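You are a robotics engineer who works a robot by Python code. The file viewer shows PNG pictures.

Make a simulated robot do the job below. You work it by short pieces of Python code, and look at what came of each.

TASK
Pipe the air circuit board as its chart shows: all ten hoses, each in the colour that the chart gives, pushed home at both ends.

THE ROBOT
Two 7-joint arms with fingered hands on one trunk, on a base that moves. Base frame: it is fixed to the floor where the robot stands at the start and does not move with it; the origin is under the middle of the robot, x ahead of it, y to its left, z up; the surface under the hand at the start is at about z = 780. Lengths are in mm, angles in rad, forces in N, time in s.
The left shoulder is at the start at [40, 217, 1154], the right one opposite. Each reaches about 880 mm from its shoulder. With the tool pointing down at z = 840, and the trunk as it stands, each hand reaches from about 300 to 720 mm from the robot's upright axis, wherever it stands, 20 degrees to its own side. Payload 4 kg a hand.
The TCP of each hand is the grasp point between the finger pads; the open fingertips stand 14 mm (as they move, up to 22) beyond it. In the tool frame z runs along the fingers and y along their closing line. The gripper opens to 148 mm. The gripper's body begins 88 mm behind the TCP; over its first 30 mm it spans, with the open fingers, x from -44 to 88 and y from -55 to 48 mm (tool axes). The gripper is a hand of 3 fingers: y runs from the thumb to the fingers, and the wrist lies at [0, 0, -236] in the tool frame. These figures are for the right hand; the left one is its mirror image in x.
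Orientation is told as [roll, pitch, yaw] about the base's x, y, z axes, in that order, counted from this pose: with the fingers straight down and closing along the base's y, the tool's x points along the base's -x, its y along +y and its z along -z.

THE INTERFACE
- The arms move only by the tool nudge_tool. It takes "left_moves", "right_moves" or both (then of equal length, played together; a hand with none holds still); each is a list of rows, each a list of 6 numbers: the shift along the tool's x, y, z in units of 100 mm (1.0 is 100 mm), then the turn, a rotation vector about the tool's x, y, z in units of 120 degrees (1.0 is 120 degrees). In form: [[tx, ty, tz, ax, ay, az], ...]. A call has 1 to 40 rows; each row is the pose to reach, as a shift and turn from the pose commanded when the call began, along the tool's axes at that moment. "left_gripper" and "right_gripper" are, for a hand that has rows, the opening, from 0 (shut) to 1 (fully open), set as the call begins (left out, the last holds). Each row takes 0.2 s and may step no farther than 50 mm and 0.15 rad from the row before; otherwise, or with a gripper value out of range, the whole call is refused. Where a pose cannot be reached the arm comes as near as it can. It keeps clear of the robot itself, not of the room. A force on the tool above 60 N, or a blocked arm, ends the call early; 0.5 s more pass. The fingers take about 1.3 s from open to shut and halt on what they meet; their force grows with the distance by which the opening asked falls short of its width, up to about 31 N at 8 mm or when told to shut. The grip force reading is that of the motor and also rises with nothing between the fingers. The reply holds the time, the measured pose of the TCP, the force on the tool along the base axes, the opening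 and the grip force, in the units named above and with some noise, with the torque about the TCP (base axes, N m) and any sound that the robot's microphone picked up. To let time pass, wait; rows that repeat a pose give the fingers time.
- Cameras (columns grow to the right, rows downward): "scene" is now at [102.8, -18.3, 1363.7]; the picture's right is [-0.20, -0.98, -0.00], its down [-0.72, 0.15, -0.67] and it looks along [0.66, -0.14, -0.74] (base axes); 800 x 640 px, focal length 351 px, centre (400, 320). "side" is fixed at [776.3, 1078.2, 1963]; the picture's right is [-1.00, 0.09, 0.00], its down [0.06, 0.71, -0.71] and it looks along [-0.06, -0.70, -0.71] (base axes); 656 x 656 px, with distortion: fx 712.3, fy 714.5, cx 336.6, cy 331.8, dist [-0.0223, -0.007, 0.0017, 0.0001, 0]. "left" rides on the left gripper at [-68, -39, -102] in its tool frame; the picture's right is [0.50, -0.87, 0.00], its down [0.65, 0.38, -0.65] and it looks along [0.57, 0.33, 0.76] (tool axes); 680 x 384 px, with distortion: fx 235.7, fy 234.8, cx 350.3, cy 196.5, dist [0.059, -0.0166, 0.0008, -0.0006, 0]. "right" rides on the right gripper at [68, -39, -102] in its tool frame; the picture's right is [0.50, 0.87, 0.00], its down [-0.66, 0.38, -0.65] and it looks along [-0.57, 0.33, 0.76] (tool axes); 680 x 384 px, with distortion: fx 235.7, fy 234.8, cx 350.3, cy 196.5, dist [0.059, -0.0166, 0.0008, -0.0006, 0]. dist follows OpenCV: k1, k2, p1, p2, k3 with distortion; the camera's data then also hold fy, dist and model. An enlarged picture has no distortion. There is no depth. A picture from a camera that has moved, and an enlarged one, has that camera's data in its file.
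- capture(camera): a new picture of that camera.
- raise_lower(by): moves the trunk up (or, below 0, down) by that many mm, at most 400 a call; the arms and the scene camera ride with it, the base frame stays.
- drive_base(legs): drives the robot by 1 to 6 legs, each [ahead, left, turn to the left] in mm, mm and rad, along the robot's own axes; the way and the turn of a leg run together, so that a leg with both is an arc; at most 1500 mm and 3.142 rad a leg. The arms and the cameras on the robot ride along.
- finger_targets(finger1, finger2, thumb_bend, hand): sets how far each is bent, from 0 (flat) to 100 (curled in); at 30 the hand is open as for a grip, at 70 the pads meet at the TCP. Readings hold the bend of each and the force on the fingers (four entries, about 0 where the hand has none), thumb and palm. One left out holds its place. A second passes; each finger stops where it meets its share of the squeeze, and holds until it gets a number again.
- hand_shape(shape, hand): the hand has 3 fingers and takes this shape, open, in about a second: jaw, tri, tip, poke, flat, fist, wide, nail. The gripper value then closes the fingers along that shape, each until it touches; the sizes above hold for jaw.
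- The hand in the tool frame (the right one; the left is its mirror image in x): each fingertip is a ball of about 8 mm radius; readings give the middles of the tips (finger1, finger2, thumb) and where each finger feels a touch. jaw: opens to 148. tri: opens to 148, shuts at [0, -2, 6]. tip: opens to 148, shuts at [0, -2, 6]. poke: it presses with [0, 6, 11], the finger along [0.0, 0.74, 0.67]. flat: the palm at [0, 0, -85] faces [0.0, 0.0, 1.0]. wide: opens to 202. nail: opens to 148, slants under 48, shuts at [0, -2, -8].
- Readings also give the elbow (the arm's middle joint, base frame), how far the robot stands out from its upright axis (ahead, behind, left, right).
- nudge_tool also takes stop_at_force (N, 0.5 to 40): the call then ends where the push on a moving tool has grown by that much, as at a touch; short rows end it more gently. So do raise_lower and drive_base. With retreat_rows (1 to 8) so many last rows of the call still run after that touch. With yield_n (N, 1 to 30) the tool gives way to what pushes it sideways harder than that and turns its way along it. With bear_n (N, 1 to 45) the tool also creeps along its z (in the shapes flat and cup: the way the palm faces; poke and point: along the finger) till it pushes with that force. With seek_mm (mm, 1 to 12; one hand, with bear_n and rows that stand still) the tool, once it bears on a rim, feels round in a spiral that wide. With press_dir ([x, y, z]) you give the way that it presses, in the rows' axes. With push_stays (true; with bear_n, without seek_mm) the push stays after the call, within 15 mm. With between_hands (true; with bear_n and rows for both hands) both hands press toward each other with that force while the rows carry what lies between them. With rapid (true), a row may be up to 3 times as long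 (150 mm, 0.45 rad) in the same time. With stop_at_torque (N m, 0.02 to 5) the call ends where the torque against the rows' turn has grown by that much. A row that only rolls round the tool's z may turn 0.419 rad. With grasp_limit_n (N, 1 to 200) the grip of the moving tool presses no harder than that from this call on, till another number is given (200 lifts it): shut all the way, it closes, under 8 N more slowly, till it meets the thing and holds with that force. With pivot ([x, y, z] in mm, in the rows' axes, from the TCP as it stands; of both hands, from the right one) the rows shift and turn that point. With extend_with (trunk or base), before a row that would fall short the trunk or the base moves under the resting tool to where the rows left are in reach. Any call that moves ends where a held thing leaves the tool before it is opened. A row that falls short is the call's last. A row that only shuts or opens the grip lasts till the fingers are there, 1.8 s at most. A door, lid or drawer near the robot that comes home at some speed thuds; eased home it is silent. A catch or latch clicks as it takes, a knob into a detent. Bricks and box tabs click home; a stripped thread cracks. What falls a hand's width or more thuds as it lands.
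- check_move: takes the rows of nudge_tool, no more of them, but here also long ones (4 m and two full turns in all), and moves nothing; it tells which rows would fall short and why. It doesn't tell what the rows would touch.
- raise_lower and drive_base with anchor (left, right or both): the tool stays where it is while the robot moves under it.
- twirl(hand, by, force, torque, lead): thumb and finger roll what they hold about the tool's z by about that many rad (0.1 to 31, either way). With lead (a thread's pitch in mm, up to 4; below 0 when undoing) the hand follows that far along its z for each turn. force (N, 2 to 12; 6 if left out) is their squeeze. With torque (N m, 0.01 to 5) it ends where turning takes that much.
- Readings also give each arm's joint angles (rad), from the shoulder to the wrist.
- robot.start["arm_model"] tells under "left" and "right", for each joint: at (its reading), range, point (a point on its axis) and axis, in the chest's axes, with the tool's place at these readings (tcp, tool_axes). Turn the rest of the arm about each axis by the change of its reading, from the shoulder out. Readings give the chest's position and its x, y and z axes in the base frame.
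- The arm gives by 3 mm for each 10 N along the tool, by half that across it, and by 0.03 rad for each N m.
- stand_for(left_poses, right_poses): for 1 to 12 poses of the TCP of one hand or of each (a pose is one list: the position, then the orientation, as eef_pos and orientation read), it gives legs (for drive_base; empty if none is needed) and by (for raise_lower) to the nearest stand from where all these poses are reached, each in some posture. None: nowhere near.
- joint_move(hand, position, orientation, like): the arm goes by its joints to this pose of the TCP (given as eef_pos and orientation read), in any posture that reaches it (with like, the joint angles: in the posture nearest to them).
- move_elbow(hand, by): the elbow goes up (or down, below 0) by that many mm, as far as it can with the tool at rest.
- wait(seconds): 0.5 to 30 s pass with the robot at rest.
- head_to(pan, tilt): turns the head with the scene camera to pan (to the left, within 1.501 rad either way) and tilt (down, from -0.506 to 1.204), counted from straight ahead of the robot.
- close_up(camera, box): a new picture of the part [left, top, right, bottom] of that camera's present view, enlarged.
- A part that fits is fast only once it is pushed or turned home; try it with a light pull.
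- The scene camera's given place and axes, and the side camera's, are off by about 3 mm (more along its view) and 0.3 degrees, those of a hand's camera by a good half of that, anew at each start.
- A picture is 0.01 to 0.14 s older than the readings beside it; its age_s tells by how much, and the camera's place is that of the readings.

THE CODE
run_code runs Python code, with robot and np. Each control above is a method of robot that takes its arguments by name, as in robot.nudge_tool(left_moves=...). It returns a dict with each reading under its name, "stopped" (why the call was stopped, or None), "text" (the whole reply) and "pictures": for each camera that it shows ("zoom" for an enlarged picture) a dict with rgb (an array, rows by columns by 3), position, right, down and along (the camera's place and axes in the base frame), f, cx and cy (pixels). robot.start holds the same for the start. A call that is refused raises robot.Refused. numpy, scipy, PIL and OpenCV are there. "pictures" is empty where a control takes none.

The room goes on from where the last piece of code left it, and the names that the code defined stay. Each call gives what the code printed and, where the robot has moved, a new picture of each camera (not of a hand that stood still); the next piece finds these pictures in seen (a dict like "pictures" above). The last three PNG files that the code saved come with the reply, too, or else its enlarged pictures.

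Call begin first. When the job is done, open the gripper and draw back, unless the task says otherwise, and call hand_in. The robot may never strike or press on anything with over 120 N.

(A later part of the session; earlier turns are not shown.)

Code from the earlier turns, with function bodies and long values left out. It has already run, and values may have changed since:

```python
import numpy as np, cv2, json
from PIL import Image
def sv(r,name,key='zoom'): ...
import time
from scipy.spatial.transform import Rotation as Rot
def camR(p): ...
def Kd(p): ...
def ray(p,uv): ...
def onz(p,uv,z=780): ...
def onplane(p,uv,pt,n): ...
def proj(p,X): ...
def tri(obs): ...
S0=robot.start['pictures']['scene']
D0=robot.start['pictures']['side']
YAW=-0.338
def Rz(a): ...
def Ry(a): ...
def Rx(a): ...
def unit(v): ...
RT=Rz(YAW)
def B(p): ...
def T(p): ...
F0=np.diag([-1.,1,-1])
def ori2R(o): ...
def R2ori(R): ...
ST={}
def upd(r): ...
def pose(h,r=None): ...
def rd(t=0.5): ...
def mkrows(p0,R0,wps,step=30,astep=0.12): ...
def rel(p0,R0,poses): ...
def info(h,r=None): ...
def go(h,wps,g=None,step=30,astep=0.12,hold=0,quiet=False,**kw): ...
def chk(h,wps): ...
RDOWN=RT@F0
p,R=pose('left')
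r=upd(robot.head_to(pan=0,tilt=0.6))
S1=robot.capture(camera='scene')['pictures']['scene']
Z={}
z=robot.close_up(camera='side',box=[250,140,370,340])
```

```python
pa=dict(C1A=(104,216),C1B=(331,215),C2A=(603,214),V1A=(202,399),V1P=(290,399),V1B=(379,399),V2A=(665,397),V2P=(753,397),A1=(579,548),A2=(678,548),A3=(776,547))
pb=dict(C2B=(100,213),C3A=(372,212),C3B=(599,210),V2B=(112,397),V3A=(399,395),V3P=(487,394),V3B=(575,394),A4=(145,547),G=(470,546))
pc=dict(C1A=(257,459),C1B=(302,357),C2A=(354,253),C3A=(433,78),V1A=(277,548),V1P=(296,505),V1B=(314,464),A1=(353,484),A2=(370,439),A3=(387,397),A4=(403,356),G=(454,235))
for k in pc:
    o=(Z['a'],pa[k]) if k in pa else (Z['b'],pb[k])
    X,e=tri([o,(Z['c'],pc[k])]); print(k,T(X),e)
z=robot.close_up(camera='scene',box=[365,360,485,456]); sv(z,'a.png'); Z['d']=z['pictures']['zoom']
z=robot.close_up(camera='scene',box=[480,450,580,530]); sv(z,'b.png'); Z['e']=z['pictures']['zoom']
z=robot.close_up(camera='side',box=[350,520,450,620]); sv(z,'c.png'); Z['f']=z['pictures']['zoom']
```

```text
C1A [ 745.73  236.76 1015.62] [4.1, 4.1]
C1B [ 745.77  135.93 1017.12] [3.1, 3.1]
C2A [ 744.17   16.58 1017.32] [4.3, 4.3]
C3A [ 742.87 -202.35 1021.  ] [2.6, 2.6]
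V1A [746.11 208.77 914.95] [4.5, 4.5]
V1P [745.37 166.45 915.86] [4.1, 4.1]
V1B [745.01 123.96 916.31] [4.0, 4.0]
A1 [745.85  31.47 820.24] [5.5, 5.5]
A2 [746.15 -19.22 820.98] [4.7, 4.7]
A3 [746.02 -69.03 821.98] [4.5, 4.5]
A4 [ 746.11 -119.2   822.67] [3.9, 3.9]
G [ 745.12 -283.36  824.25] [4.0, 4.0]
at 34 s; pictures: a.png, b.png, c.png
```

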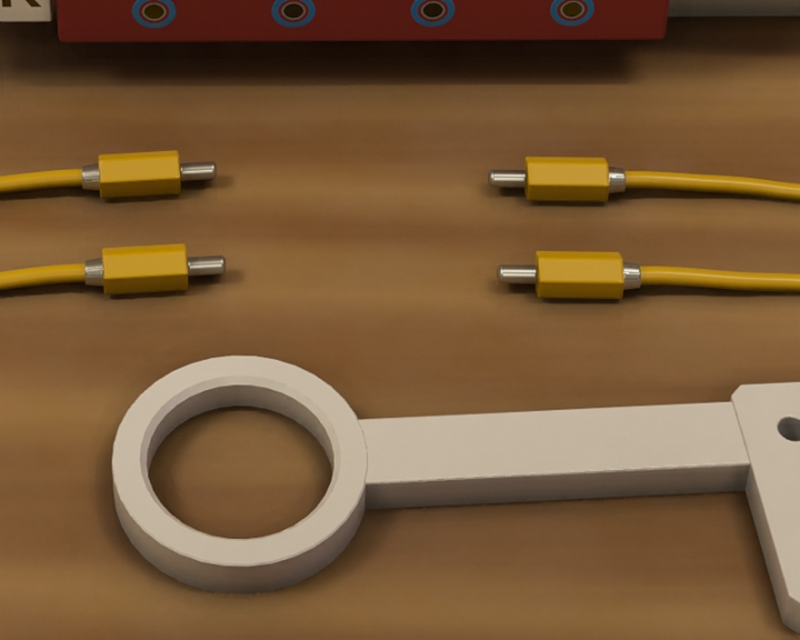

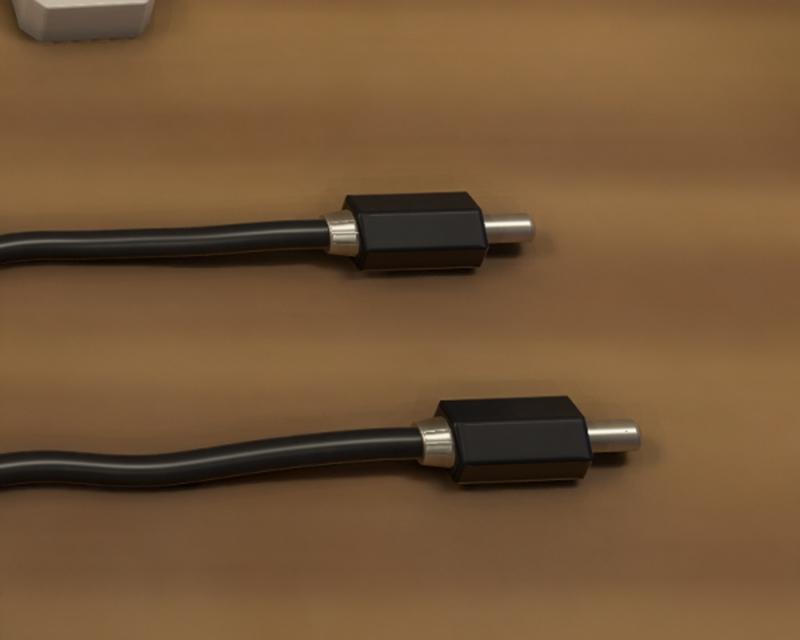

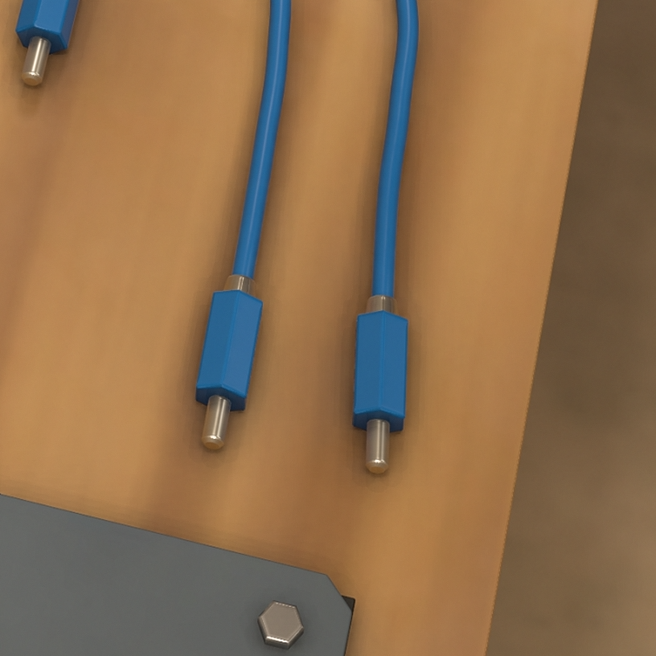

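```python
def t_on(p,uv,z=788): return T(onz(p,uv,z))
print('yellow',[t_on(Z['d'],uv) for uv in [(226,265),(187,268),(103,271),(85,272)]])
print('yellow',[t_on(Z['d'],uv) for uv in [(216,170),(180,172),(99,176),(82,177)]])
print('yellowR',[t_on(Z['d'],uv) for uv in [(489,178),(526,179),(608,180),(626,181)]])
print('yellowR',[t_on(Z['d'],uv) for uv in [(498,274),(537,275),(623,276),(641,277)]])
print('black',[t_on(Z['e'],uv) for uv in [(641,434),(583,437),(447,441),(418,443)]])
print('blue width',np.linalg.norm(onz(Z['f'],(357,316),790)-onz(Z['f'],(408,317),790)), 'nose',np.linalg.norm(onz(Z['f'],(366,445),790)-onz(Z['f'],(389,445),790)),'hose',np.linalg.norm(onz(Z['f'],(373,270),785)-onz(Z['f'],(392,270),785)))
def plen(p,pts):
    X=np.array([onz(p,uv,784) for uv in pts]); return np.linalg.norm(np.diff(X,axis=0),axis=1).sum()
print(plen(S1,[(380,386),(290,391),(276,396),(272,404),(280,409),(300,408),(380,401)]))
print(plen(S1,[(457,387),(545,388),(561,393),(565,401),(555,406),(458,401)]))
print(plen(S1,[(522,479),(470,484),(410,487),(392,492),(386,505),(398,517),(420,517),(536,505)]))
print(plen(S1,[(354,471),(390,497),(420,522),(445,552),(465,557),(479,548),(474,532),(450,518),(400,506),(344,498)]))
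print(plen(D0,[(386,562),(391,500),(396,462),(408,456),(421,465),(417,500),(409,565)]))
print(plen(D0,[(329,503),(360,455),(374,418),(386,412),(396,422),(375,470),(360,510)]))
print(plen(D0,[(283,505),(330,468),(375,442),(388,450),(380,465),(300,518)]))
P0={}
for k,uv in pa.items(): P0[k]=T(onplane(Z['a'],uv,B([745,0,0]),B([1,0,0])))
for k,uv in pb.items(): P0[k]=T(onplane(Z['b'],uv,B([745,0,0]),B([1,0,0])))
for k in sorted(P0): print(k,P0[k])
```

```text
yellow [array([660.69,   2.84, 788.  ]), array([659.35,  15.94, 788.  ]), array([657.99,  44.12, 788.  ]), array([657.55,  50.14, 788.  ])]
yellow [array([705.05,   6.51, 788.  ]), array([704.07,  19.17, 788.  ]), array([702.1 ,  47.58, 788.  ]), array([701.61,  53.52, 788.  ])]
yellowR [array([701.22, -89.31, 788.  ]), array([ 700.75, -102.24,  788.  ]), array([ 700.28, -130.94,  788.  ]), array([ 699.8 , -137.18,  788.  ])]
yellowR [array([656.75, -88.36, 788.  ]), array([ 656.32, -101.39,  788.  ]), array([ 655.9 , -130.15,  788.  ]), array([ 655.46, -136.11,  788.  ])]
black [array([ 426.17, -271.08,  788.  ]), array([ 425.53, -258.57,  788.  ]), array([ 424.66, -229.52,  788.  ]), array([ 424.24, -223.26,  788.  ])]
blue width 13.618584086079595 nose 6.024953824600785 hose 5.140129208153629
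511.0151442154968
510.6196925852455
526.4158312649023
511.37918052320236
487.148742169379
506.40630973712933
495.3657438531282
A1 [745.    28.89 827.54]
A2 [745.   -21.14 827.57]
A3 [745.   -70.63 828.27]
A4 [ 745.   -120.32  828.3 ]
C1A [ 745.    233.83 1020.22]
C1B [ 745.    134.04 1020.76]
C2A [ 745.     14.6  1021.31]
C2B [ 745.    -84.72 1021.85]
C3A [ 745.   -203.92 1022.39]
C3B [ 745.   -303.16 1023.43]
G [ 745.   -284.27  829.06]
V1A [745.   205.58 920.69]
V1B [745.   121.77 920.73]
V1P [745.   163.91 920.71]
V2A [745.   -13.61 921.97]
V2B [745.   -97.03 922.  ]
V2P [745.   -55.23 921.99]
V3A [ 745.   -232.52  923.24]
V3B [ 745.   -315.5   923.86]
V3P [ 745.   -273.96  923.84]
at 34 s; pictures: none, as the robot has not moved
```

```python
t0=time.time()
for b in [60,64,66,68,70,75,80,85,90,100]:
    r=upd(robot.finger_targets(finger1=55,finger2=55,thumb_bend=b,hand='left'))
    print(b,r['left_bend'],r['left_fingertips'],r['left_gripper_width'],r['t'])
    if b in (80,100):
        z=robot.close_up(camera='scene',box=[0,130,200,350]); sv(z,'a%d.png'%b)
for b in [60,62,64,66,68]:
    r=upd(robot.finger_targets(finger1=b,finger2=b,thumb_bend=60,hand='left'))
    print(b,r['left_bend'],r['left_fingertips'],r['left_gripper_width'],r['t'])
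print(time.time()-t0)
print(r['text'])
```

```text
60 [55.0, 55.0, 60.0] [[-30.7, 18.4, 5.8], [31.0, 18.6, 6.1], [0.5, -25.9, 7.4]] 38.9 34.7
64 [55.0, 55.0, 64.0] [[-30.7, 18.4, 5.8], [31.0, 18.6, 6.1], [0.1, -19.4, 6.0]] 33.5 35.6
66 [55.0, 55.0, 66.0] [[-30.7, 18.4, 5.8], [31.0, 18.6, 6.1], [0.9, -14.7, 5.8]] 30.3 36.5
68 [55.0, 55.0, 68.0] [[-30.7, 18.4, 5.8], [31.0, 18.6, 6.1], [-0.5, -10.5, 5.4]] 27.9 37.4
70 [55.0, 55.0, 69.0] [[-30.7, 18.4, 5.8], [31.0, 18.6, 6.1], [-0.2, -8.4, 6.8]] 25.7 38.3
75 [55.0, 55.0, 80.0] [[-30.7, 18.4, 5.8], [31.0, 18.6, 6.1], [-0.3, 4.1, -3.0]] 20.2 39.8
80 [55.0, 55.0, 84.0] [[-30.7, 18.4, 5.8], [31.0, 18.6, 6.1], [0.5, 10.8, -10.0]] 20.9 41.3
85 [55.0, 55.0, 90.0] [[-30.7, 18.4, 5.8], [31.0, 18.6, 6.1], [-0.4, 17.6, -17.5]] 23.9 42.8
90 [55.0, 55.0, 92.0] [[-30.7, 18.4, 5.8], [31.0, 18.6, 6.1], [0.6, 22.1, -23.5]] 28.6 44.3
100 [55.0, 55.0, 100.0] [[-30.7, 18.4, 5.8], [31.0, 18.6, 6.1], [-0.8, 28.0, -37.5]] 40.1 45.3
60 [60.0, 60.0, 60.0] [[-22.6, 12.8, 6.2], [23.0, 13.5, 6.4], [-0.6, -25.8, 5.7]] 30.5 46.7
62 [62.0, 62.0, 60.0] [[-19.5, 11.7, 5.7], [19.7, 10.7, 6.1], [0.4, -25.9, 6.3]] 27.9 47.5
64 [64.0, 64.0, 60.0] [[-15.6, 9.0, 6.3], [15.6, 9.1, 6.2], [-0.3, -26.8, 5.7]] 24.4 48.4
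66 [66.0, 66.0, 60.0] [[-13.4, 8.1, 5.8], [13.2, 7.6, 6.1], [-0.3, -26.8, 5.7]] 21.6 49.3
68 [68.0, 68.0, 60.0] [[-10.3, 6.3, 6.0], [11.6, 6.6, 6.9], [-0.3, -26.8, 5.7]] 19.5 50.2
15.989498138427734
t: 50.2
left_eef_pos: [515.2, 171.8, 1181.0]
left_orientation: [-0.001, 0.001, -0.338]
left_ft_force: [0.6, 0.3, -0.9]
left_mean force: [-0.11, -0.16, -0.33]
left_torque: [0.01, 0.01, -0.01]
left_gripper_width: 19.5
left_gripper_force: 0.0
left_shape: fingers
left_bend: [68.0, 68.0, 60.0]
left_finger forces: [0.0, 0.1, 0.0, 0.1, 0.0, 0.0]
left_fingertips: [[-10.3, 6.3, 6.0], [11.6, 6.6, 6.9], [-0.3, -26.8, 5.7]]
left_joint angles: [2.389, 0.92, -1.901, 1.665, -1.941, 2.363, -1.714]
left_elbow: [365.3, 390.6, 1327.6]
right_eef_pos: [209.9, -477.9, 1191.6]
right_orientation: [0.0, -0.001, -0.339]
right_ft_force: [-0.5, 0.7, -0.1]
right_mean force: [-0.05, 0.16, 0.04]
right_torque: [0.0, 0.02, 0.06]
right_gripper_width: 147.7
right_gripper_force: 0.1
right_shape: jaw
right_bend: [30.0, 30.0, 30.0]
right_finger forces: [0.0, 0.1, 0.0, 0.0, 0.0, 0.0]
right_fingertips: [[70.8, 41.2, 6.0], [-71.2, 41.4, 5.7], [-0.9, -81.5, 6.3]]
right_joint angles: [-0.127, 2.262, 0.459, 1.822, -1.497, 1.993, 1.398]
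right_elbow: [-71.5, -491.5, 1391.6]
trunk travel left (down, up): [-325.0, 181.0]
robot x, y, heading: [1.1, 0.7, -0.338]
stands out: [524.0, 276.0, 565.0, 570.0]
chest position: [3.7, -1.0, 1153.6]
chest axes: [[0.9436, -0.3312, -0.0032], [0.3312, 0.9436, 0.0001], [0.003, -0.0012, 1.0]]
head pan, tilt: [0.0, 0.6]
at 50 s; pictures: scene, left, side, a80.png, a100.png
```

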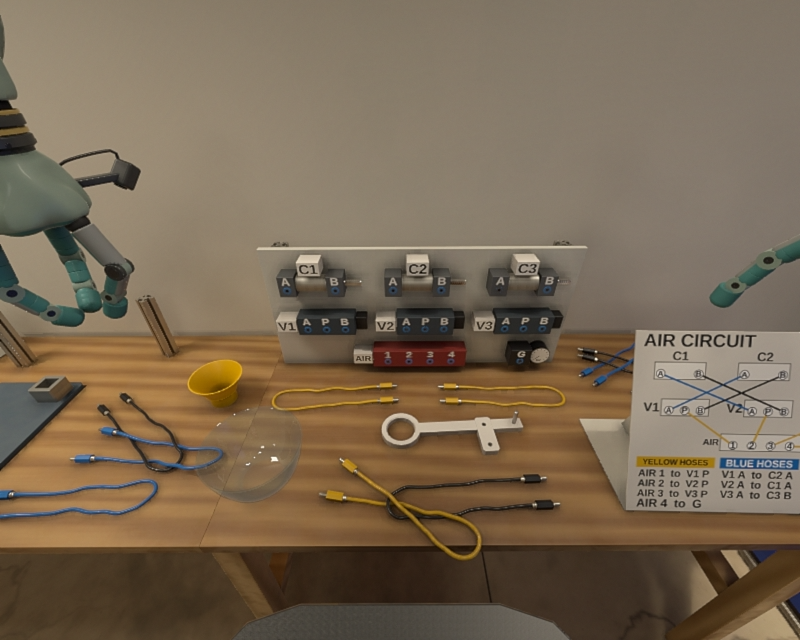

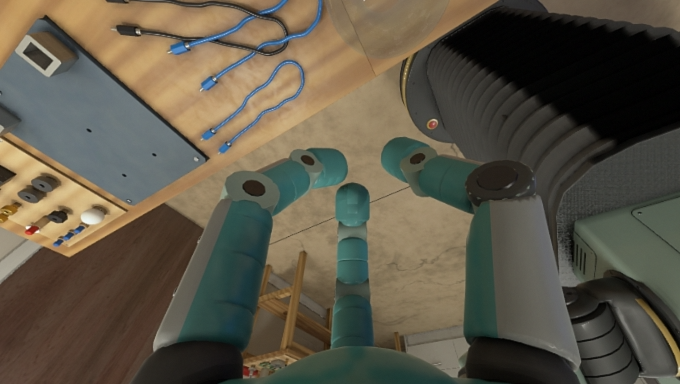

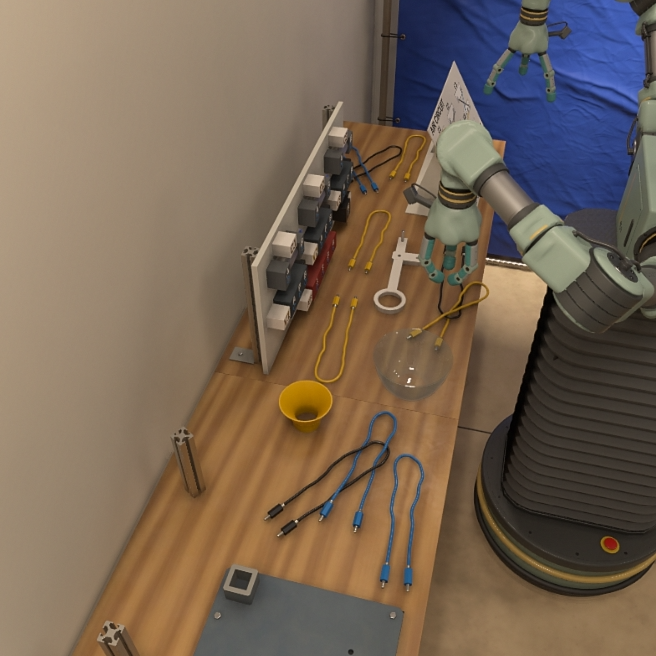

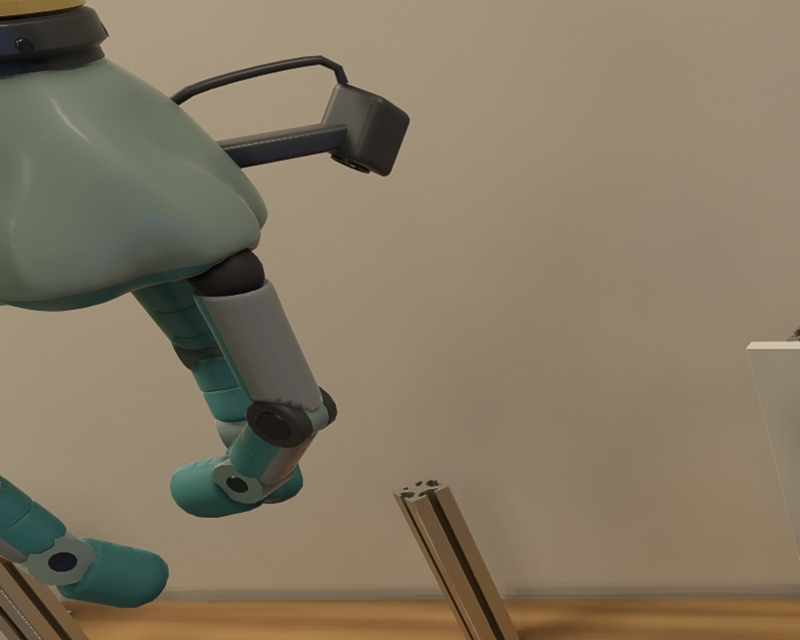

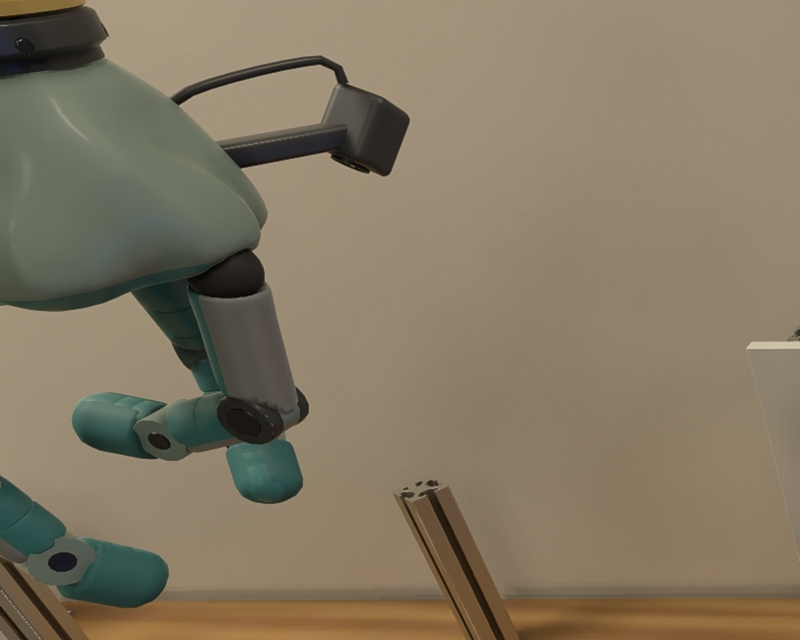

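```python
r=upd(robot.hand_shape(shape='jaw',hand='left'))
r=upd(robot.head_to(pan=-0.55,tilt=0.65))
S2=robot.capture(camera='scene')['pictures']['scene']
D1=robot.capture(camera='side')['pictures']['side']
z=robot.close_up(camera='scene',box=[400,230,680,500]); sv(z,'a.png')
X,e=tri([(S1,(636,330)),(S0,(714,258))]); print('chart top-left',T(X),e)
X,e=tri([(S1,(625,510)),(S0,(655,434))]); print('chart bot-left',T(X),e)
print('chart back',t_on(S1,(580,419),781))
X,e=tri([(S1,(214,376)),(D1,(306,402))]); print('funnel top',T(X),e)
X,e=tri([(S1,(248,455)),(D1,(412,362))]); print('bowl',T(X),e)
X,e=tri([(S1,(517,412)),(D1,(403,231))]); print('pin top',T(X),e)
print('ring',t_on(S1,(400,428),792),'cross',t_on(S1,(490,450),792),t_on(S1,(523,424),792))
print('bowl rim L,R',t_on(S1,(195,455),850),t_on(S1,(300,445),850))
z=robot.close_up(camera='side',box=[350,300,470,420]); sv(z,'b.png')
```

```text
chart top-left [ 581.9  -389.18 1040.07] [0.4, 0.4]
chart bot-left [ 375.63 -324.33  869.16] [0.6, 0.6]
chart back [ 612.7  -385.35  781.  ]
funnel top [666.03 404.51 849.65] [4.6, 4.6]
bowl [473.11 256.75 858.5 ] [1.1, 1.1]
pin top [ 585.63 -232.05  827.23] [5.4, 5.4]
ring [580.23   0.32 792.  ] cross [ 528.65 -173.27  792.  ] [ 590.51 -254.68  792.  ]
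bowl rim L,R [477.65 352.04 850.  ] [497.71 176.54 850.  ]
at 53 s; pictures: scene, left, side, a.png, b.png
```

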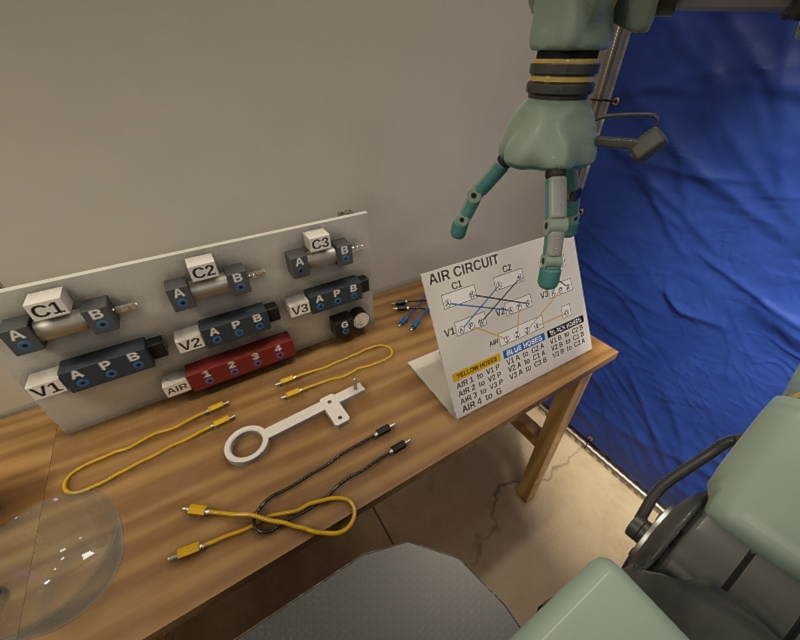

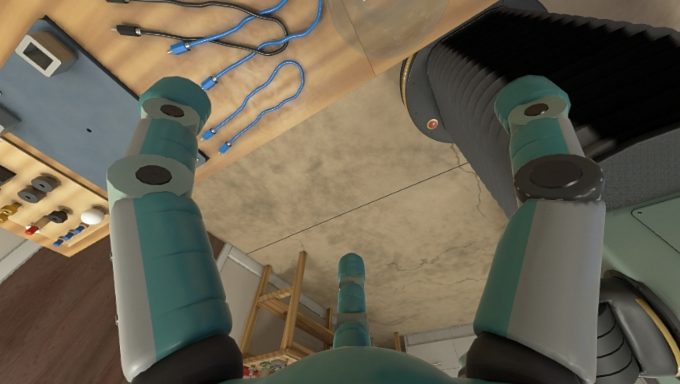

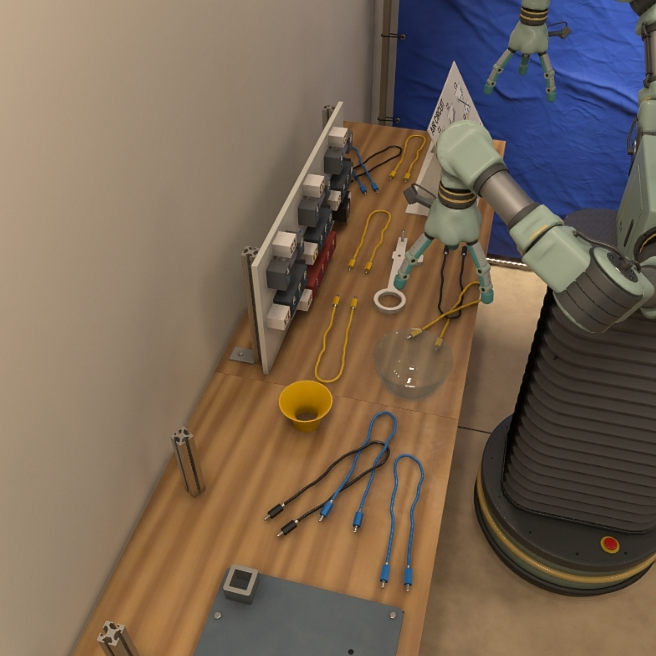

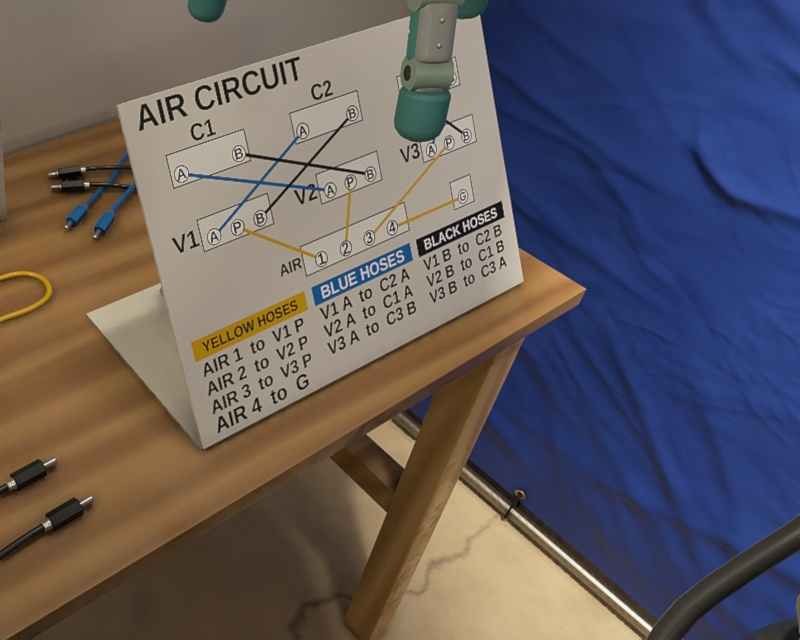

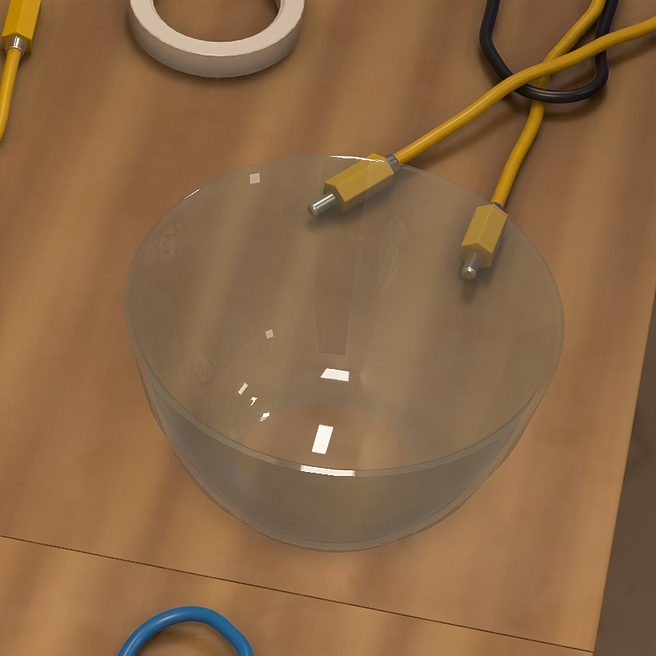

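```python
def gR(a,al,n=(0,0,1),k=0):
    # a,n in table frame; returns base-frame tool orientation. al = angle between plug axis and tool z (deg)
    a=unit(a); n=np.array(n,float); n=unit(n-a*np.dot(a,n)); al=np.radians(al)
    z=np.cos(al)*a-np.sin(al)*n; y=-np.sin(al)*a-np.cos(al)*n; x=np.cross(y,z)
    return RT@np.array([x,y,z]).T@Rz(k*2*np.pi/3)
def PO(p,R): return [float(x) for x in list(p)+R2ori(R)]
for h in ['left','right']:
  for al in (30,45):
    for k in ['A1','G','V1A','V3B','C1A','C3B']:
        r=robot.stand_for(**{h+'_poses':[PO(B(P0[k]+[-15,0,5]),gR([1,0,0],al))]})
        print(h,al,k,r['text'].replace('\n',' | ')[:150])
print(chk('left',[(B([560,150,1050]),gR([1,0,0],45))]))
for uv in [(455,62),(405,212),(474,221)]:
    o,v=ray(D0,uv); print(T(onplane(D0,uv,B([0,-385,0]),B([0,1,0]))))
print(T(onplane(S1,(636,330),B([0,-385,0]),B([0,1,0]))),T(onplane(S1,(625,510),B([0,-385,0]),B([0,1,0]))))
print(t_on(S2,(592,349),781),t_on(S2,(618,351),781))
```

```text
left 30 A1 legs: [[75.0, 0.0, 0.0]] | by: 0.0
left 30 G legs: [[150.0, -225.0, 0.0]] | by: 0.0
left 30 V1A legs: [] | by: 0.0
left 30 V3B legs: [[150.0, -150.0, 0.0]] | by: 0.0
left 30 C1A legs: [] | by: 0.0
left 30 C3B legs: [[150.0, -150.0, 0.0]] | by: 0.0
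left 45 A1 legs: [[75.0, 0.0, 0.0]] | by: 0.0
left 45 G legs: [[150.0, -225.0, 0.0]] | by: 0.0
left 45 V1A legs: [[75.0, 0.0, 0.0]] | by: 0.0
left 45 V3B legs: [[150.0, -225.0, 0.0]] | by: 0.0
left 45 C1A legs: [] | by: 0.0
left 45 C3B legs: [[150.0, -225.0, 0.0]] | by: 0.0
right 30 A1 legs: [[75.0, 75.0, 0.0]] | by: 0.0
right 30 G legs: [] | by: -100.0
right 30 V1A legs: [[150.0, 75.0, 0.0]] | by: 0.0
right 30 V3B legs: [] | by: 0.0
right 30 C1A legs: [[150.0, 75.0, 0.0]] | by: 0.0
right 30 C3B legs: [] | by: 0.0
right 45 A1 legs: [[75.0, 75.0, 0.0]] | by: 0.0
right 45 G legs: [[75.0, 0.0, 0.0]] | by: 0.0
right 45 V1A legs: [[150.0, 75.0, 0.0]] | by: 0.0
right 45 V3B legs: [[75.0, 0.0, 0.0]] | by: 0.0
right 45 C1A legs: [[75.0, 225.0, 0.0]] | by: 0.0
right 45 C3B legs: [[75.0, 0.0, 0.0]] | by: 0.0
every row is in reach
left fingertips at the last pose, as now bent (base frame): [[578.0, 29.0, 1016.0], [531.0, -105.0, 1016.0], [636.0, -66.0, 1104.0]]
[ 512.48 -385.   1221.72]
[ 602.66 -385.    772.96]
[ 407.89 -385.    777.77]
[ 576.22 -385.   1043.92] [ 423.9  -385.    773.67]
[ 409.11 -806.3   781.  ] [ 370.35 -855.53  781.  ]
at 53 s; pictures: scene, side
```

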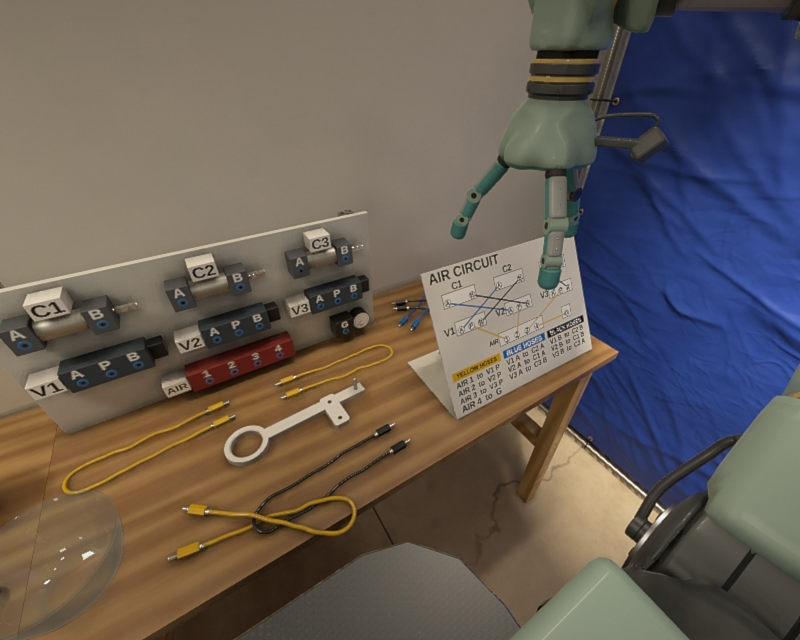

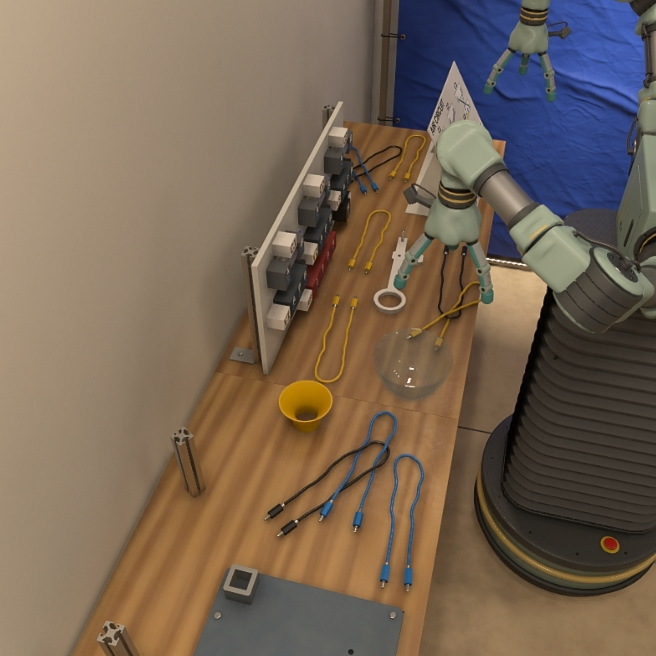

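```python
for z in (900,950,1000):
    print(z,t_on(S1,(400,603),z),t_on(S1,(520,604),z),t_on(S1,(280,604),z),'|',t_on(D1,(565,215),z),t_on(D1,(553,238),z),t_on(D1,(548,285),z),t_on(D1,(568,322),z))
print(t_on(S1,(400,549),780),t_on(D1,(460,400),780))
AM=robot.start['arm_model']
def fk(h,q,r=None):
    r=r or ST['r']; m=AM[h]; M=np.eye(4); pts=[]
    for i in range(7):
        pt=np.array(m['point'][i]); pts.append(M[:3,:3]@pt+M[:3,3])
        Q=Rot.from_rotvec(unit(m['axis'][i])*(q[i]-m['at'][i])).as_matrix(); A=np.eye(4);A[:3,:3]=Q;A[:3,3]=pt-Q@pt; M=M@A
    C=np.array(r['chest axes']).T; c=np.array(r['chest position'])
    tcp=M[:3,:3]@np.array(m['tcp'])+M[:3,3]; R=M[:3,:3]@np.array(m['tool_axes']).T
    return c+C@tcp, C@R, [c+C@p for p in pts]
for h in ('left','right'):
    p,R,pts=fk(h,ST['r'][h+'_joint angles']); print(T(p),T(pose(h)[0]),[T(x).round() for x in pts])
z=robot.close_up(camera='side',box=[420,180,656,620]); sv(z,'a.png')
```

```text
900 [256.64   0.08 900.  ] [ 255.83 -133.67  900.  ] [255.64 133.82 900.  ] | [ 184.32 -297.88  900.  ] [ 210.07 -193.63  900.  ] [214.15 -14.59 900.  ] [167.07  96.41 900.  ]
950 [241.76   0.06 950.  ] [ 241.03 -119.83  950.  ] [240.86 119.96 950.  ] | [ 193.28 -223.92  950.  ] [ 217.82 -124.57  950.  ] [221.7   46.05 950.  ] [176.84 151.83 950.  ]
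1000 [ 226.87    0.05 1000.  ] [ 226.23 -105.99 1000.  ] [ 226.08  106.09 1000.  ] | [ 202.25 -149.95 1000.  ] [ 225.57  -55.51 1000.  ] [ 229.26  106.69 1000.  ] [ 186.61  207.25 1000.  ]
[360.56   0.16 780.  ] [362.01 266.29 780.  ]
[ 424.94  335.03 1182.99] [ 429.18  332.95 1181.  ] [array([  39.,  149., 1154.]), array([  39.,  219., 1154.]), array([  85.,  306., 1202.]), array([ 213.,  492., 1325.]), array([ 291.,  457., 1365.]), array([ 425.,  336., 1419.]), array([ 425.,  335., 1364.])]
[ 352.85 -378.26 1194.18] [ 356.59 -381.22 1191.6 ] [array([  40., -144., 1155.]), array([  40., -214., 1155.]), array([  49., -299., 1224.]), array([  97., -487., 1393.]), array([ 185., -466., 1418.]), array([ 352., -378., 1430.]), array([ 352., -378., 1375.])]
at 53 s; pictures: a.png
```

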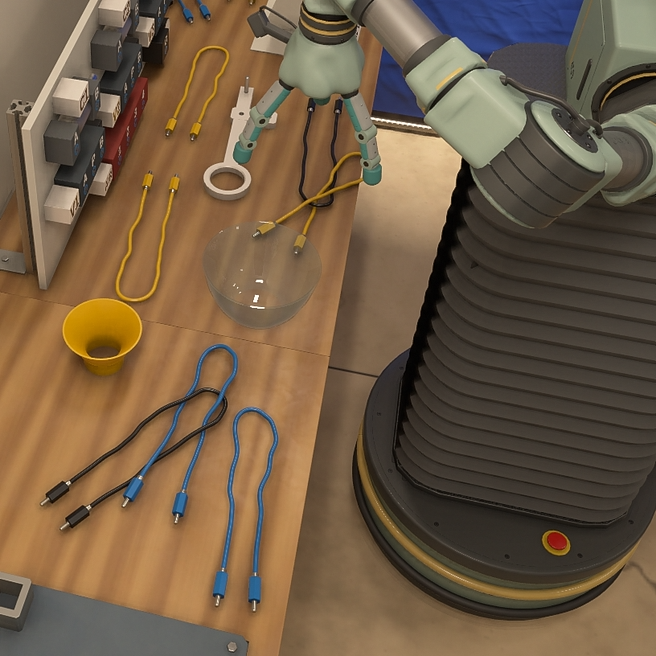

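```python
def arm(h):
    p,R,pts=fk(h,ST['r'][h+'_joint angles']); print(h,'q',ST['r'][h+'_joint angles'],'elbow',T(pts[3]).round(),'wrist',T(pts[5]).round())
def base():
    b=ST['r']['robot x, y, heading']; print('base',T([b[0],b[1],0])[:2].round(1),round(b[2]-YAW,3),'chest z',ST['r']['chest position'][2])
r=upd(robot.drive_base(legs=[[80,0,0]])); print(r['stopped']); base()
r=upd(robot.head_to(pan=0,tilt=0.7))
R45=gR([1,0,0],45)
r=go('left',[(B([520,250,1130]),R45),(B([620,160,1040]),R45)],g=0.3); arm('left')
```

```text
None
base [80.   3.2] 0.006 chest z 1152.8
left T [ 623.3  159.5 1043.8] z [ 0.71  0.   -0.71] y [-0.71  0.   -0.71] F [ 0.3 -0.1  0.7] w 44.0 gf 0.0 stop None
  !! off by 5.0 0.002 []
left q [1.775, 0.724, -1.602, 2.248, -2.763, 1.847, 0.96] elbow [ 406.  437. 1210.] wrist [ 450.  161. 1212.]
at 61 s; pictures: scene, right, left, side
```

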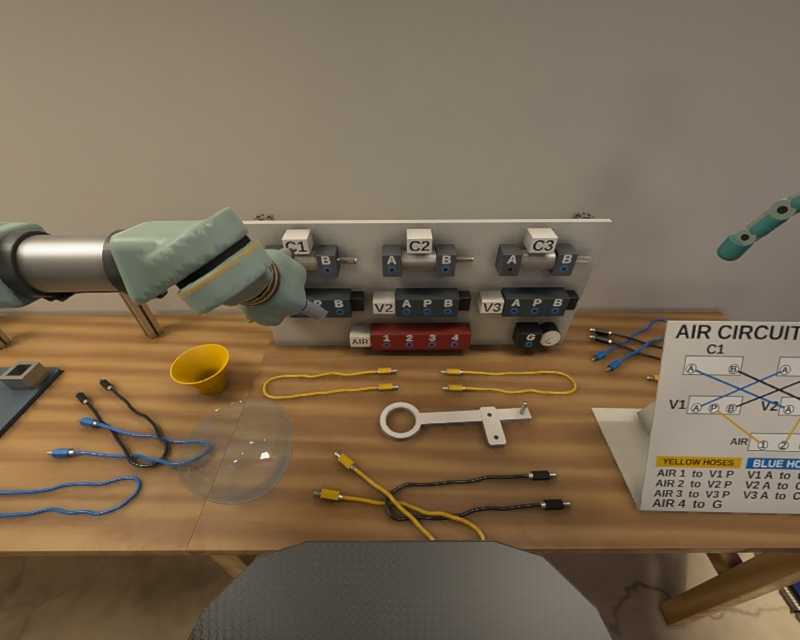

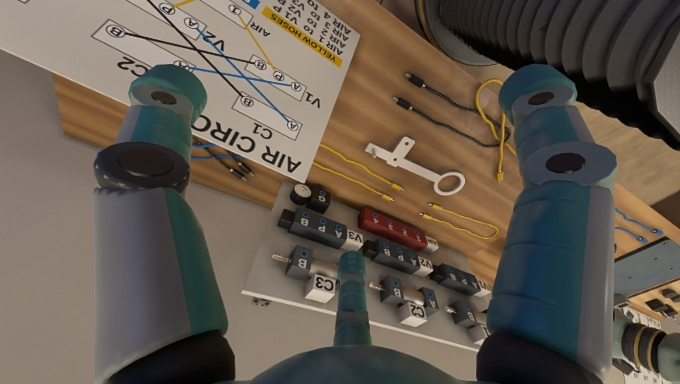

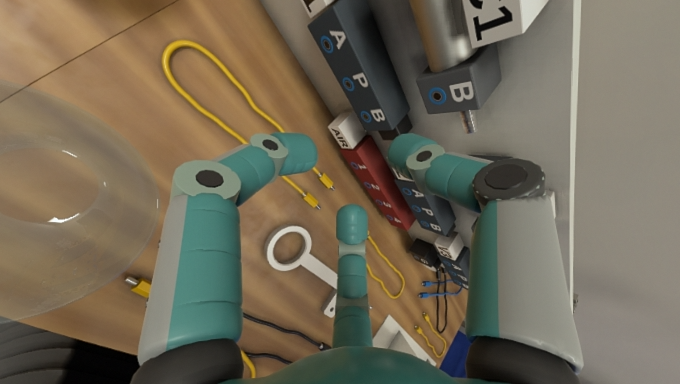

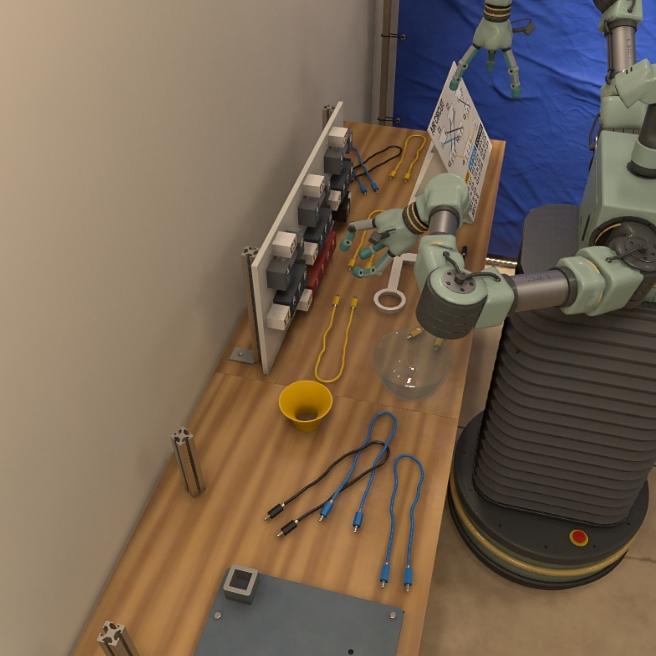

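```python
from scipy.optimize import least_squares
def cap(c): return robot.capture(camera=c)['pictures'][c]
def zoomat(c,Xb,mm,pic=None,minpx=30):
    # enlarged view around base point Xb, about +-mm wide
    pic=pic or cap(c); uv=proj(pic,Xb); d=(np.array(Xb)-pic['position'])@camR(pic)[:,2]
    if d<20: return None
    H,W=pic['rgb'].shape[:2]; hh=max(mm*pic['f']/d,minpx); hw=hh*W/H
    if not(5<uv[0]<W-5 and 5<uv[1]<H-5): return None
    hw=min(hw,W/2);hh=min(hh,H/2)
    cx=np.clip(uv[0],hw,W-hw); cy=np.clip(uv[1],hh,H-hh)
    box=[int(max(0,cx-hw)),int(max(0,cy-hh)),int(min(W,cx+hw)),int(min(H,cy+hh))]
    return robot.close_up(camera=c,box=box)['pictures']['zoom']
def rect(p,O,e1,e2,half,res):
    # image of the plane O + s*e1 + t*e2 (base frame); s to the right, t downward
    h1,h2=(half,half) if np.isscalar(half) else half
    s=np.arange(-h1,h1+1e-6,res); t=np.arange(-h2,h2+1e-6,res); SS,TT=np.meshgrid(s,t)
    X=np.array(O)+SS[...,None]*np.array(e1)+TT[...,None]*np.array(e2)
    Xc=(X.reshape(-1,3)-p['position'])@camR(p); K,d=Kd(p); x=Xc[:,0]/Xc[:,2];y=Xc[:,1]/Xc[:,2];r2=x*x+y*y
    f=1+d[0]*r2+d[1]*r2**2+d[4]*r2**3
    xd=x*f+2*d[2]*x*y+d[3]*(r2+2*x*x); yd=y*f+d[2]*(r2+2*y*y)+2*d[3]*x*y
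    u=(K[0,0]*xd+K[0,2]).reshape(SS.shape)+PXO; v=(K[1,1]*yd+K[1,2]).reshape(SS.shape)+PXO
    return cv2.remap(p['rgb'],u.astype(np.float32),v.astype(np.float32),cv2.INTER_LINEAR)
PXO=-0.5
EY=B([0,-1,0]);EZ=np.array([0,0,-1.]);EX=B([1,0,0])
def findport(p,Pt,half=16,res=0.2):
    im=rect(p,B(Pt),EY,EZ,half,res).astype(np.float32)
    bl=(im[...,2]-im[...,0])/(im.sum(2)+60); bl=np.clip(bl,0.0,0.35)
    n=int(9.5/res); yy,xx=np.mgrid[-n:n+1,-n:n+1]*res; rr=np.hypot(xx,yy)
    tp=((rr>4.6)&(rr<7.3)).astype(np.float32); tp=cv2.GaussianBlur(tp,(0,0),1.5)
    m=cv2.matchTemplate(bl,tp,cv2.TM_CCOEFF_NORMED); _,sc,_,(i,j)=cv2.minMaxLoc(m)
    di=dj=0
    if 0<i<m.shape[1]-1 and 0<j<m.shape[0]-1:
        di=0.5*(m[j,i-1]-m[j,i+1])/(m[j,i-1]-2*m[j,i]+m[j,i+1]); dj=0.5*(m[j-1,i]-m[j+1,i])/(m[j-1,i]-2*m[j,i]+m[j+1,i])
    else: sc=0
    s=(i+di+n)*res-half; t=(j+dj+n)*res-half
    vis=im.astype(np.uint8).copy(); c=(int(round(i+di+n)),int(round(j+dj+n))); cv2.circle(vis,c,int(7.3/res),(255,0,0),1); cv2.circle(vis,c,1,(255,255,0),-1)
    return np.array(Pt)+[0,-s,-t],sc,vis
def tile(ims,n=5,name=None):
    h=max(i.shape[0] for i in ims);w=max(i.shape[1] for i in ims); rows=-(-len(ims)//n); out=np.zeros((rows*h,min(n,len(ims))*w,3),np.uint8)
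    for k,i in enumerate(ims): out[(k//n)*h:(k//n)*h+i.shape[0],(k%n)*w:(k%n)*w+i.shape[1]]=i
    if name: Image.fromarray(out).save(name)
    return out
OBS=[]
def look(c,maxd=330,show=None,PP=None):
    PP=PP or P0; pic=cap(c); ims=[]
    for k,Pt in PP.items():
        v=B(Pt)-pic['position']; d=np.linalg.norm(v)
        if d>maxd or v@EX/d<0.35: continue
        z=zoomat(c,B(Pt),18,pic)
        if z is None: continue
        X,sc,vis=findport(z,Pt); cv2.putText(vis,'%s %.2f'%(k,sc),(2,14),0,0.5,(255,255,0),1); ims.append(vis)
        if sc>0.72:
            o=np.array(z['position']); dv=camR(z).T@unit(B(X)-o)
            OBS.append(dict(c=c,k=k,o=o,R=camR(z),v=dv,sc=sc,X=X,t=ST['r']['t']))
    if show and ims: tile(ims,5,show)
    return ims
t0=time.time(); look('left',show='a.png'); look('scene',maxd=1200,show='b.png'); print(time.time()-t0)
for o in OBS: print(o['c'],o['k'],o['X'],round(o['sc'],2))
```

```text
16.975640535354614
left C1B [ 745.    132.37 1018.28] 0.78
left V1A [745.   202.93 920.2 ] 0.78
left V1P [745.   161.72 920.22] 0.79
left V1B [745.   120.54 920.27] 0.79
scene C1B [ 745.    134.16 1020.73] 0.73
scene C2A [ 745.     14.81 1021.44] 0.74
scene V1B [745.   121.82 921.45] 0.73
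scene V2A [745.   -13.38 922.35] 0.74
scene V2P [745.   -55.09 922.62] 0.75
scene C2B [ 745.    -84.49 1022.05] 0.75
scene C3B [ 745.   -302.53 1023.42] 0.74
scene V2B [745.   -96.79 922.92] 0.75
scene V3A [ 745.   -231.61  923.76] 0.75
scene V3P [ 745.   -273.22  924.04] 0.75
scene V3B [ 745.   -314.79  924.32] 0.75
scene G [ 745.   -283.49  830.02] 0.74
at 61 s; pictures: a.png, b.png
```

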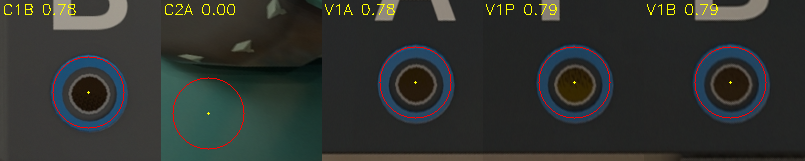

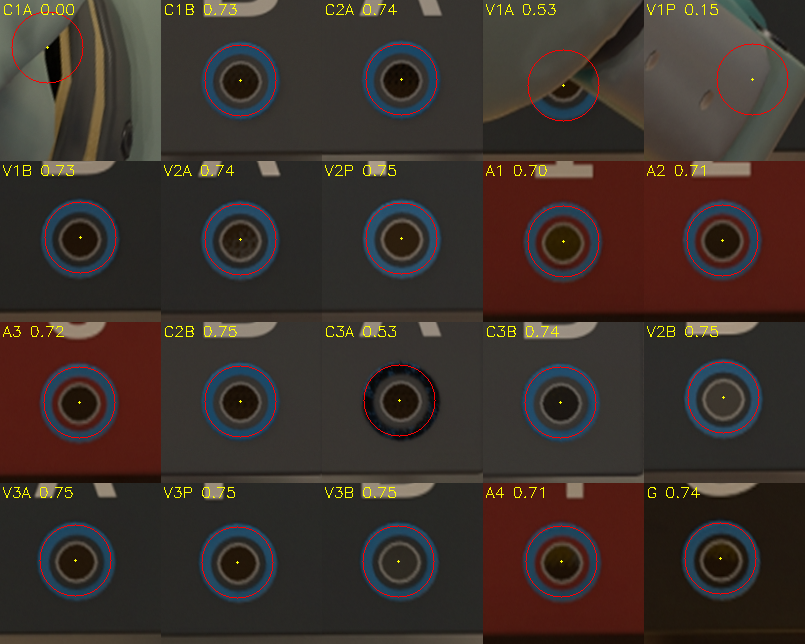

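```python
def findport(p,Pt,half=16,res=0.2):
    im=rect(p,B(Pt),EY,EZ,half,res).astype(np.float32)
    bl=(im[...,2]-im[...,0])/(im.sum(2)+60); bl=np.clip(bl,0.03,0.25)
    n=int(10/res); yy,xx=np.mgrid[-n:n+1,-n:n+1]*res; rr=np.hypot(xx,yy)
    tp=((rr>5.5)&(rr<7.8)).astype(np.float32); tp=cv2.GaussianBlur(tp,(0,0),1.5)
    m=cv2.matchTemplate(bl,tp,cv2.TM_CCOEFF_NORMED); _,sc,_,(i,j)=cv2.minMaxLoc(m)
    di=dj=0
    if 0<i<m.shape[1]-1 and 0<j<m.shape[0]-1:
        di=0.5*(m[j,i-1]-m[j,i+1])/(m[j,i-1]-2*m[j,i]+m[j,i+1]); dj=0.5*(m[j-1,i]-m[j+1,i])/(m[j-1,i]-2*m[j,i]+m[j+1,i])
    else: sc=0
    s=(i+di+n)*res-half; t=(j+dj+n)*res-half
    vis=im.astype(np.uint8).copy(); c=(int(round(i+di+n)),int(round(j+dj+n))); cv2.circle(vis,c,int(7.8/res),(255,0,0),1); cv2.circle(vis,c,1,(255,255,0),-1)
    return np.array(Pt)+[0,-s,-t],sc,vis
OBS=[]
def camR_for(d,up=(0,0,1),h='left',roll=0):
    # tool orientation such that hand camera looks along d (table frame), tool z in the vertical plane
    pass
ims=[]
ims+=look('left')
for p,R in [([640,120,980],R45),([640,20,1000],gR([1,0,0],30)),([630,-60,960],gR([1,0.3,0],30)),([640,30,900],gR([1,0.2,0],35)),([620,170,1080],gR([1,0.5,0],25))]:
    r=go('left',[(B(p),R)],g=0.6); arm('left'); rd(); ims+=look('left')
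tile(ims,8,'a.png')
for o in OBS: print(o['c'],o['k'],o['X'],round(o['sc'],2))
```

```text
left T [639.6 121.8 979.1] z [ 0.71  0.   -0.71] y [-0.71  0.   -0.71] F [-0.   0.4 -0.2] w 88.2 gf 0.1 stop None
left q [1.728, 0.586, -1.792, 2.175, -2.871, 1.735, 1.169] elbow [ 437.  397. 1196.] wrist [ 467.  123. 1146.]
left T [ 639.2   18.2 1002. ] z [ 0.86 -0.   -0.5 ] y [-0.5  -0.   -0.86] F [ 0.3  0.7 -0.2] w 88.2 gf 0.2 stop None
left q [2.159, 0.002, -2.367, 2.143, -2.869, 1.501, 2.047] elbow [ 435.  197. 1339.] wrist [ 431.   22. 1121.]
left T [631.7 -59.2 956.9] z [ 0.83  0.25 -0.5 ] y [-0.48 -0.14 -0.87] F [-0.7 -0.4 -0.1] w 88.2 gf 0.0 stop None
left q [2.021, -0.34, -2.295, 1.752, -2.564, 1.707, 1.995] elbow [ 432.   72. 1282.] wrist [ 432. -118. 1077.]
left T [639.6  32.8 903.3] z [ 0.8   0.17 -0.57] y [-0.56 -0.11 -0.82] F [ 0.1 -0.4  1.2] w 88.2 gf 0.2 stop None
  !! off by 4.4 0.007 []
left q [1.951, -0.11, -2.436, 1.977, -2.793, 1.578, 2.129] elbow [ 464.  156. 1266.] wrist [ 446.   -7. 1039.]
left T [ 621.6  168.1 1078.2] z [ 0.81  0.4  -0.42] y [-0.38 -0.19 -0.91] F [-0.3  0.8  0.4] w 88.2 gf 0.0 stop None
left q [2.377, 0.122, -2.449, 2.264, -2.644, 1.71, 2.068] elbow [ 389.  243. 1403.] wrist [ 425.   77. 1181.]
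left C1B [ 745.    132.31 1018.15] 0.97
left V1A [745.   202.89 920.05] 0.97
left V1P [745.   161.68 920.1 ] 0.97
left V1B [745.  120.5 920.2] 0.97
left C1B [ 745.    134.16 1017.25] 0.94
left V1P [745.   163.24 920.3 ] 0.96
left V1B [745.   122.51 920.3 ] 0.96
left V2A [745.    -9.53 920.21] 0.95
left V2P [745.   -50.35 920.18] 0.95
left C2A [ 745.     13.28 1017.41] 0.96
left V2A [745.   -14.16 919.47] 0.97
left V2P [745.   -55.18 919.55] 0.97
left A1 [745.    28.   826.06] 0.93
left V2B [745.   -96.41 919.56] 0.97
left V2A [745.   -15.53 917.3 ] 0.97
left V2P [745.   -56.6  917.26] 0.98
left A1 [745.    26.46 824.5 ] 0.93
left A2 [745.   -22.44 824.4 ] 0.94
left A3 [745.   -71.34 824.26] 0.93
left V2B [745.   -97.77 917.27] 0.98
left A4 [ 745.   -120.36  824.21] 0.92
left V2P [745.   -54.89 918.36] 0.96
left A1 [745.    27.39 825.99] 0.92
left A2 [745.   -21.18 825.97] 0.93
left A3 [745.   -69.73 826.12] 0.92
left V2B [745.   -95.68 918.46] 0.97
left A4 [ 745.   -118.27  826.19] 0.91
left C1A [ 745.    231.26 1018.99] 0.98
left C1B [ 745.    133.42 1019.01] 0.98
left C2A [ 745.     15.92 1019.1 ] 0.98
left V1A [745.   203.75 921.38] 0.97
left V1P [745.   162.7  921.34] 0.98
at 72 s; pictures: scene, left, side, a.png
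```

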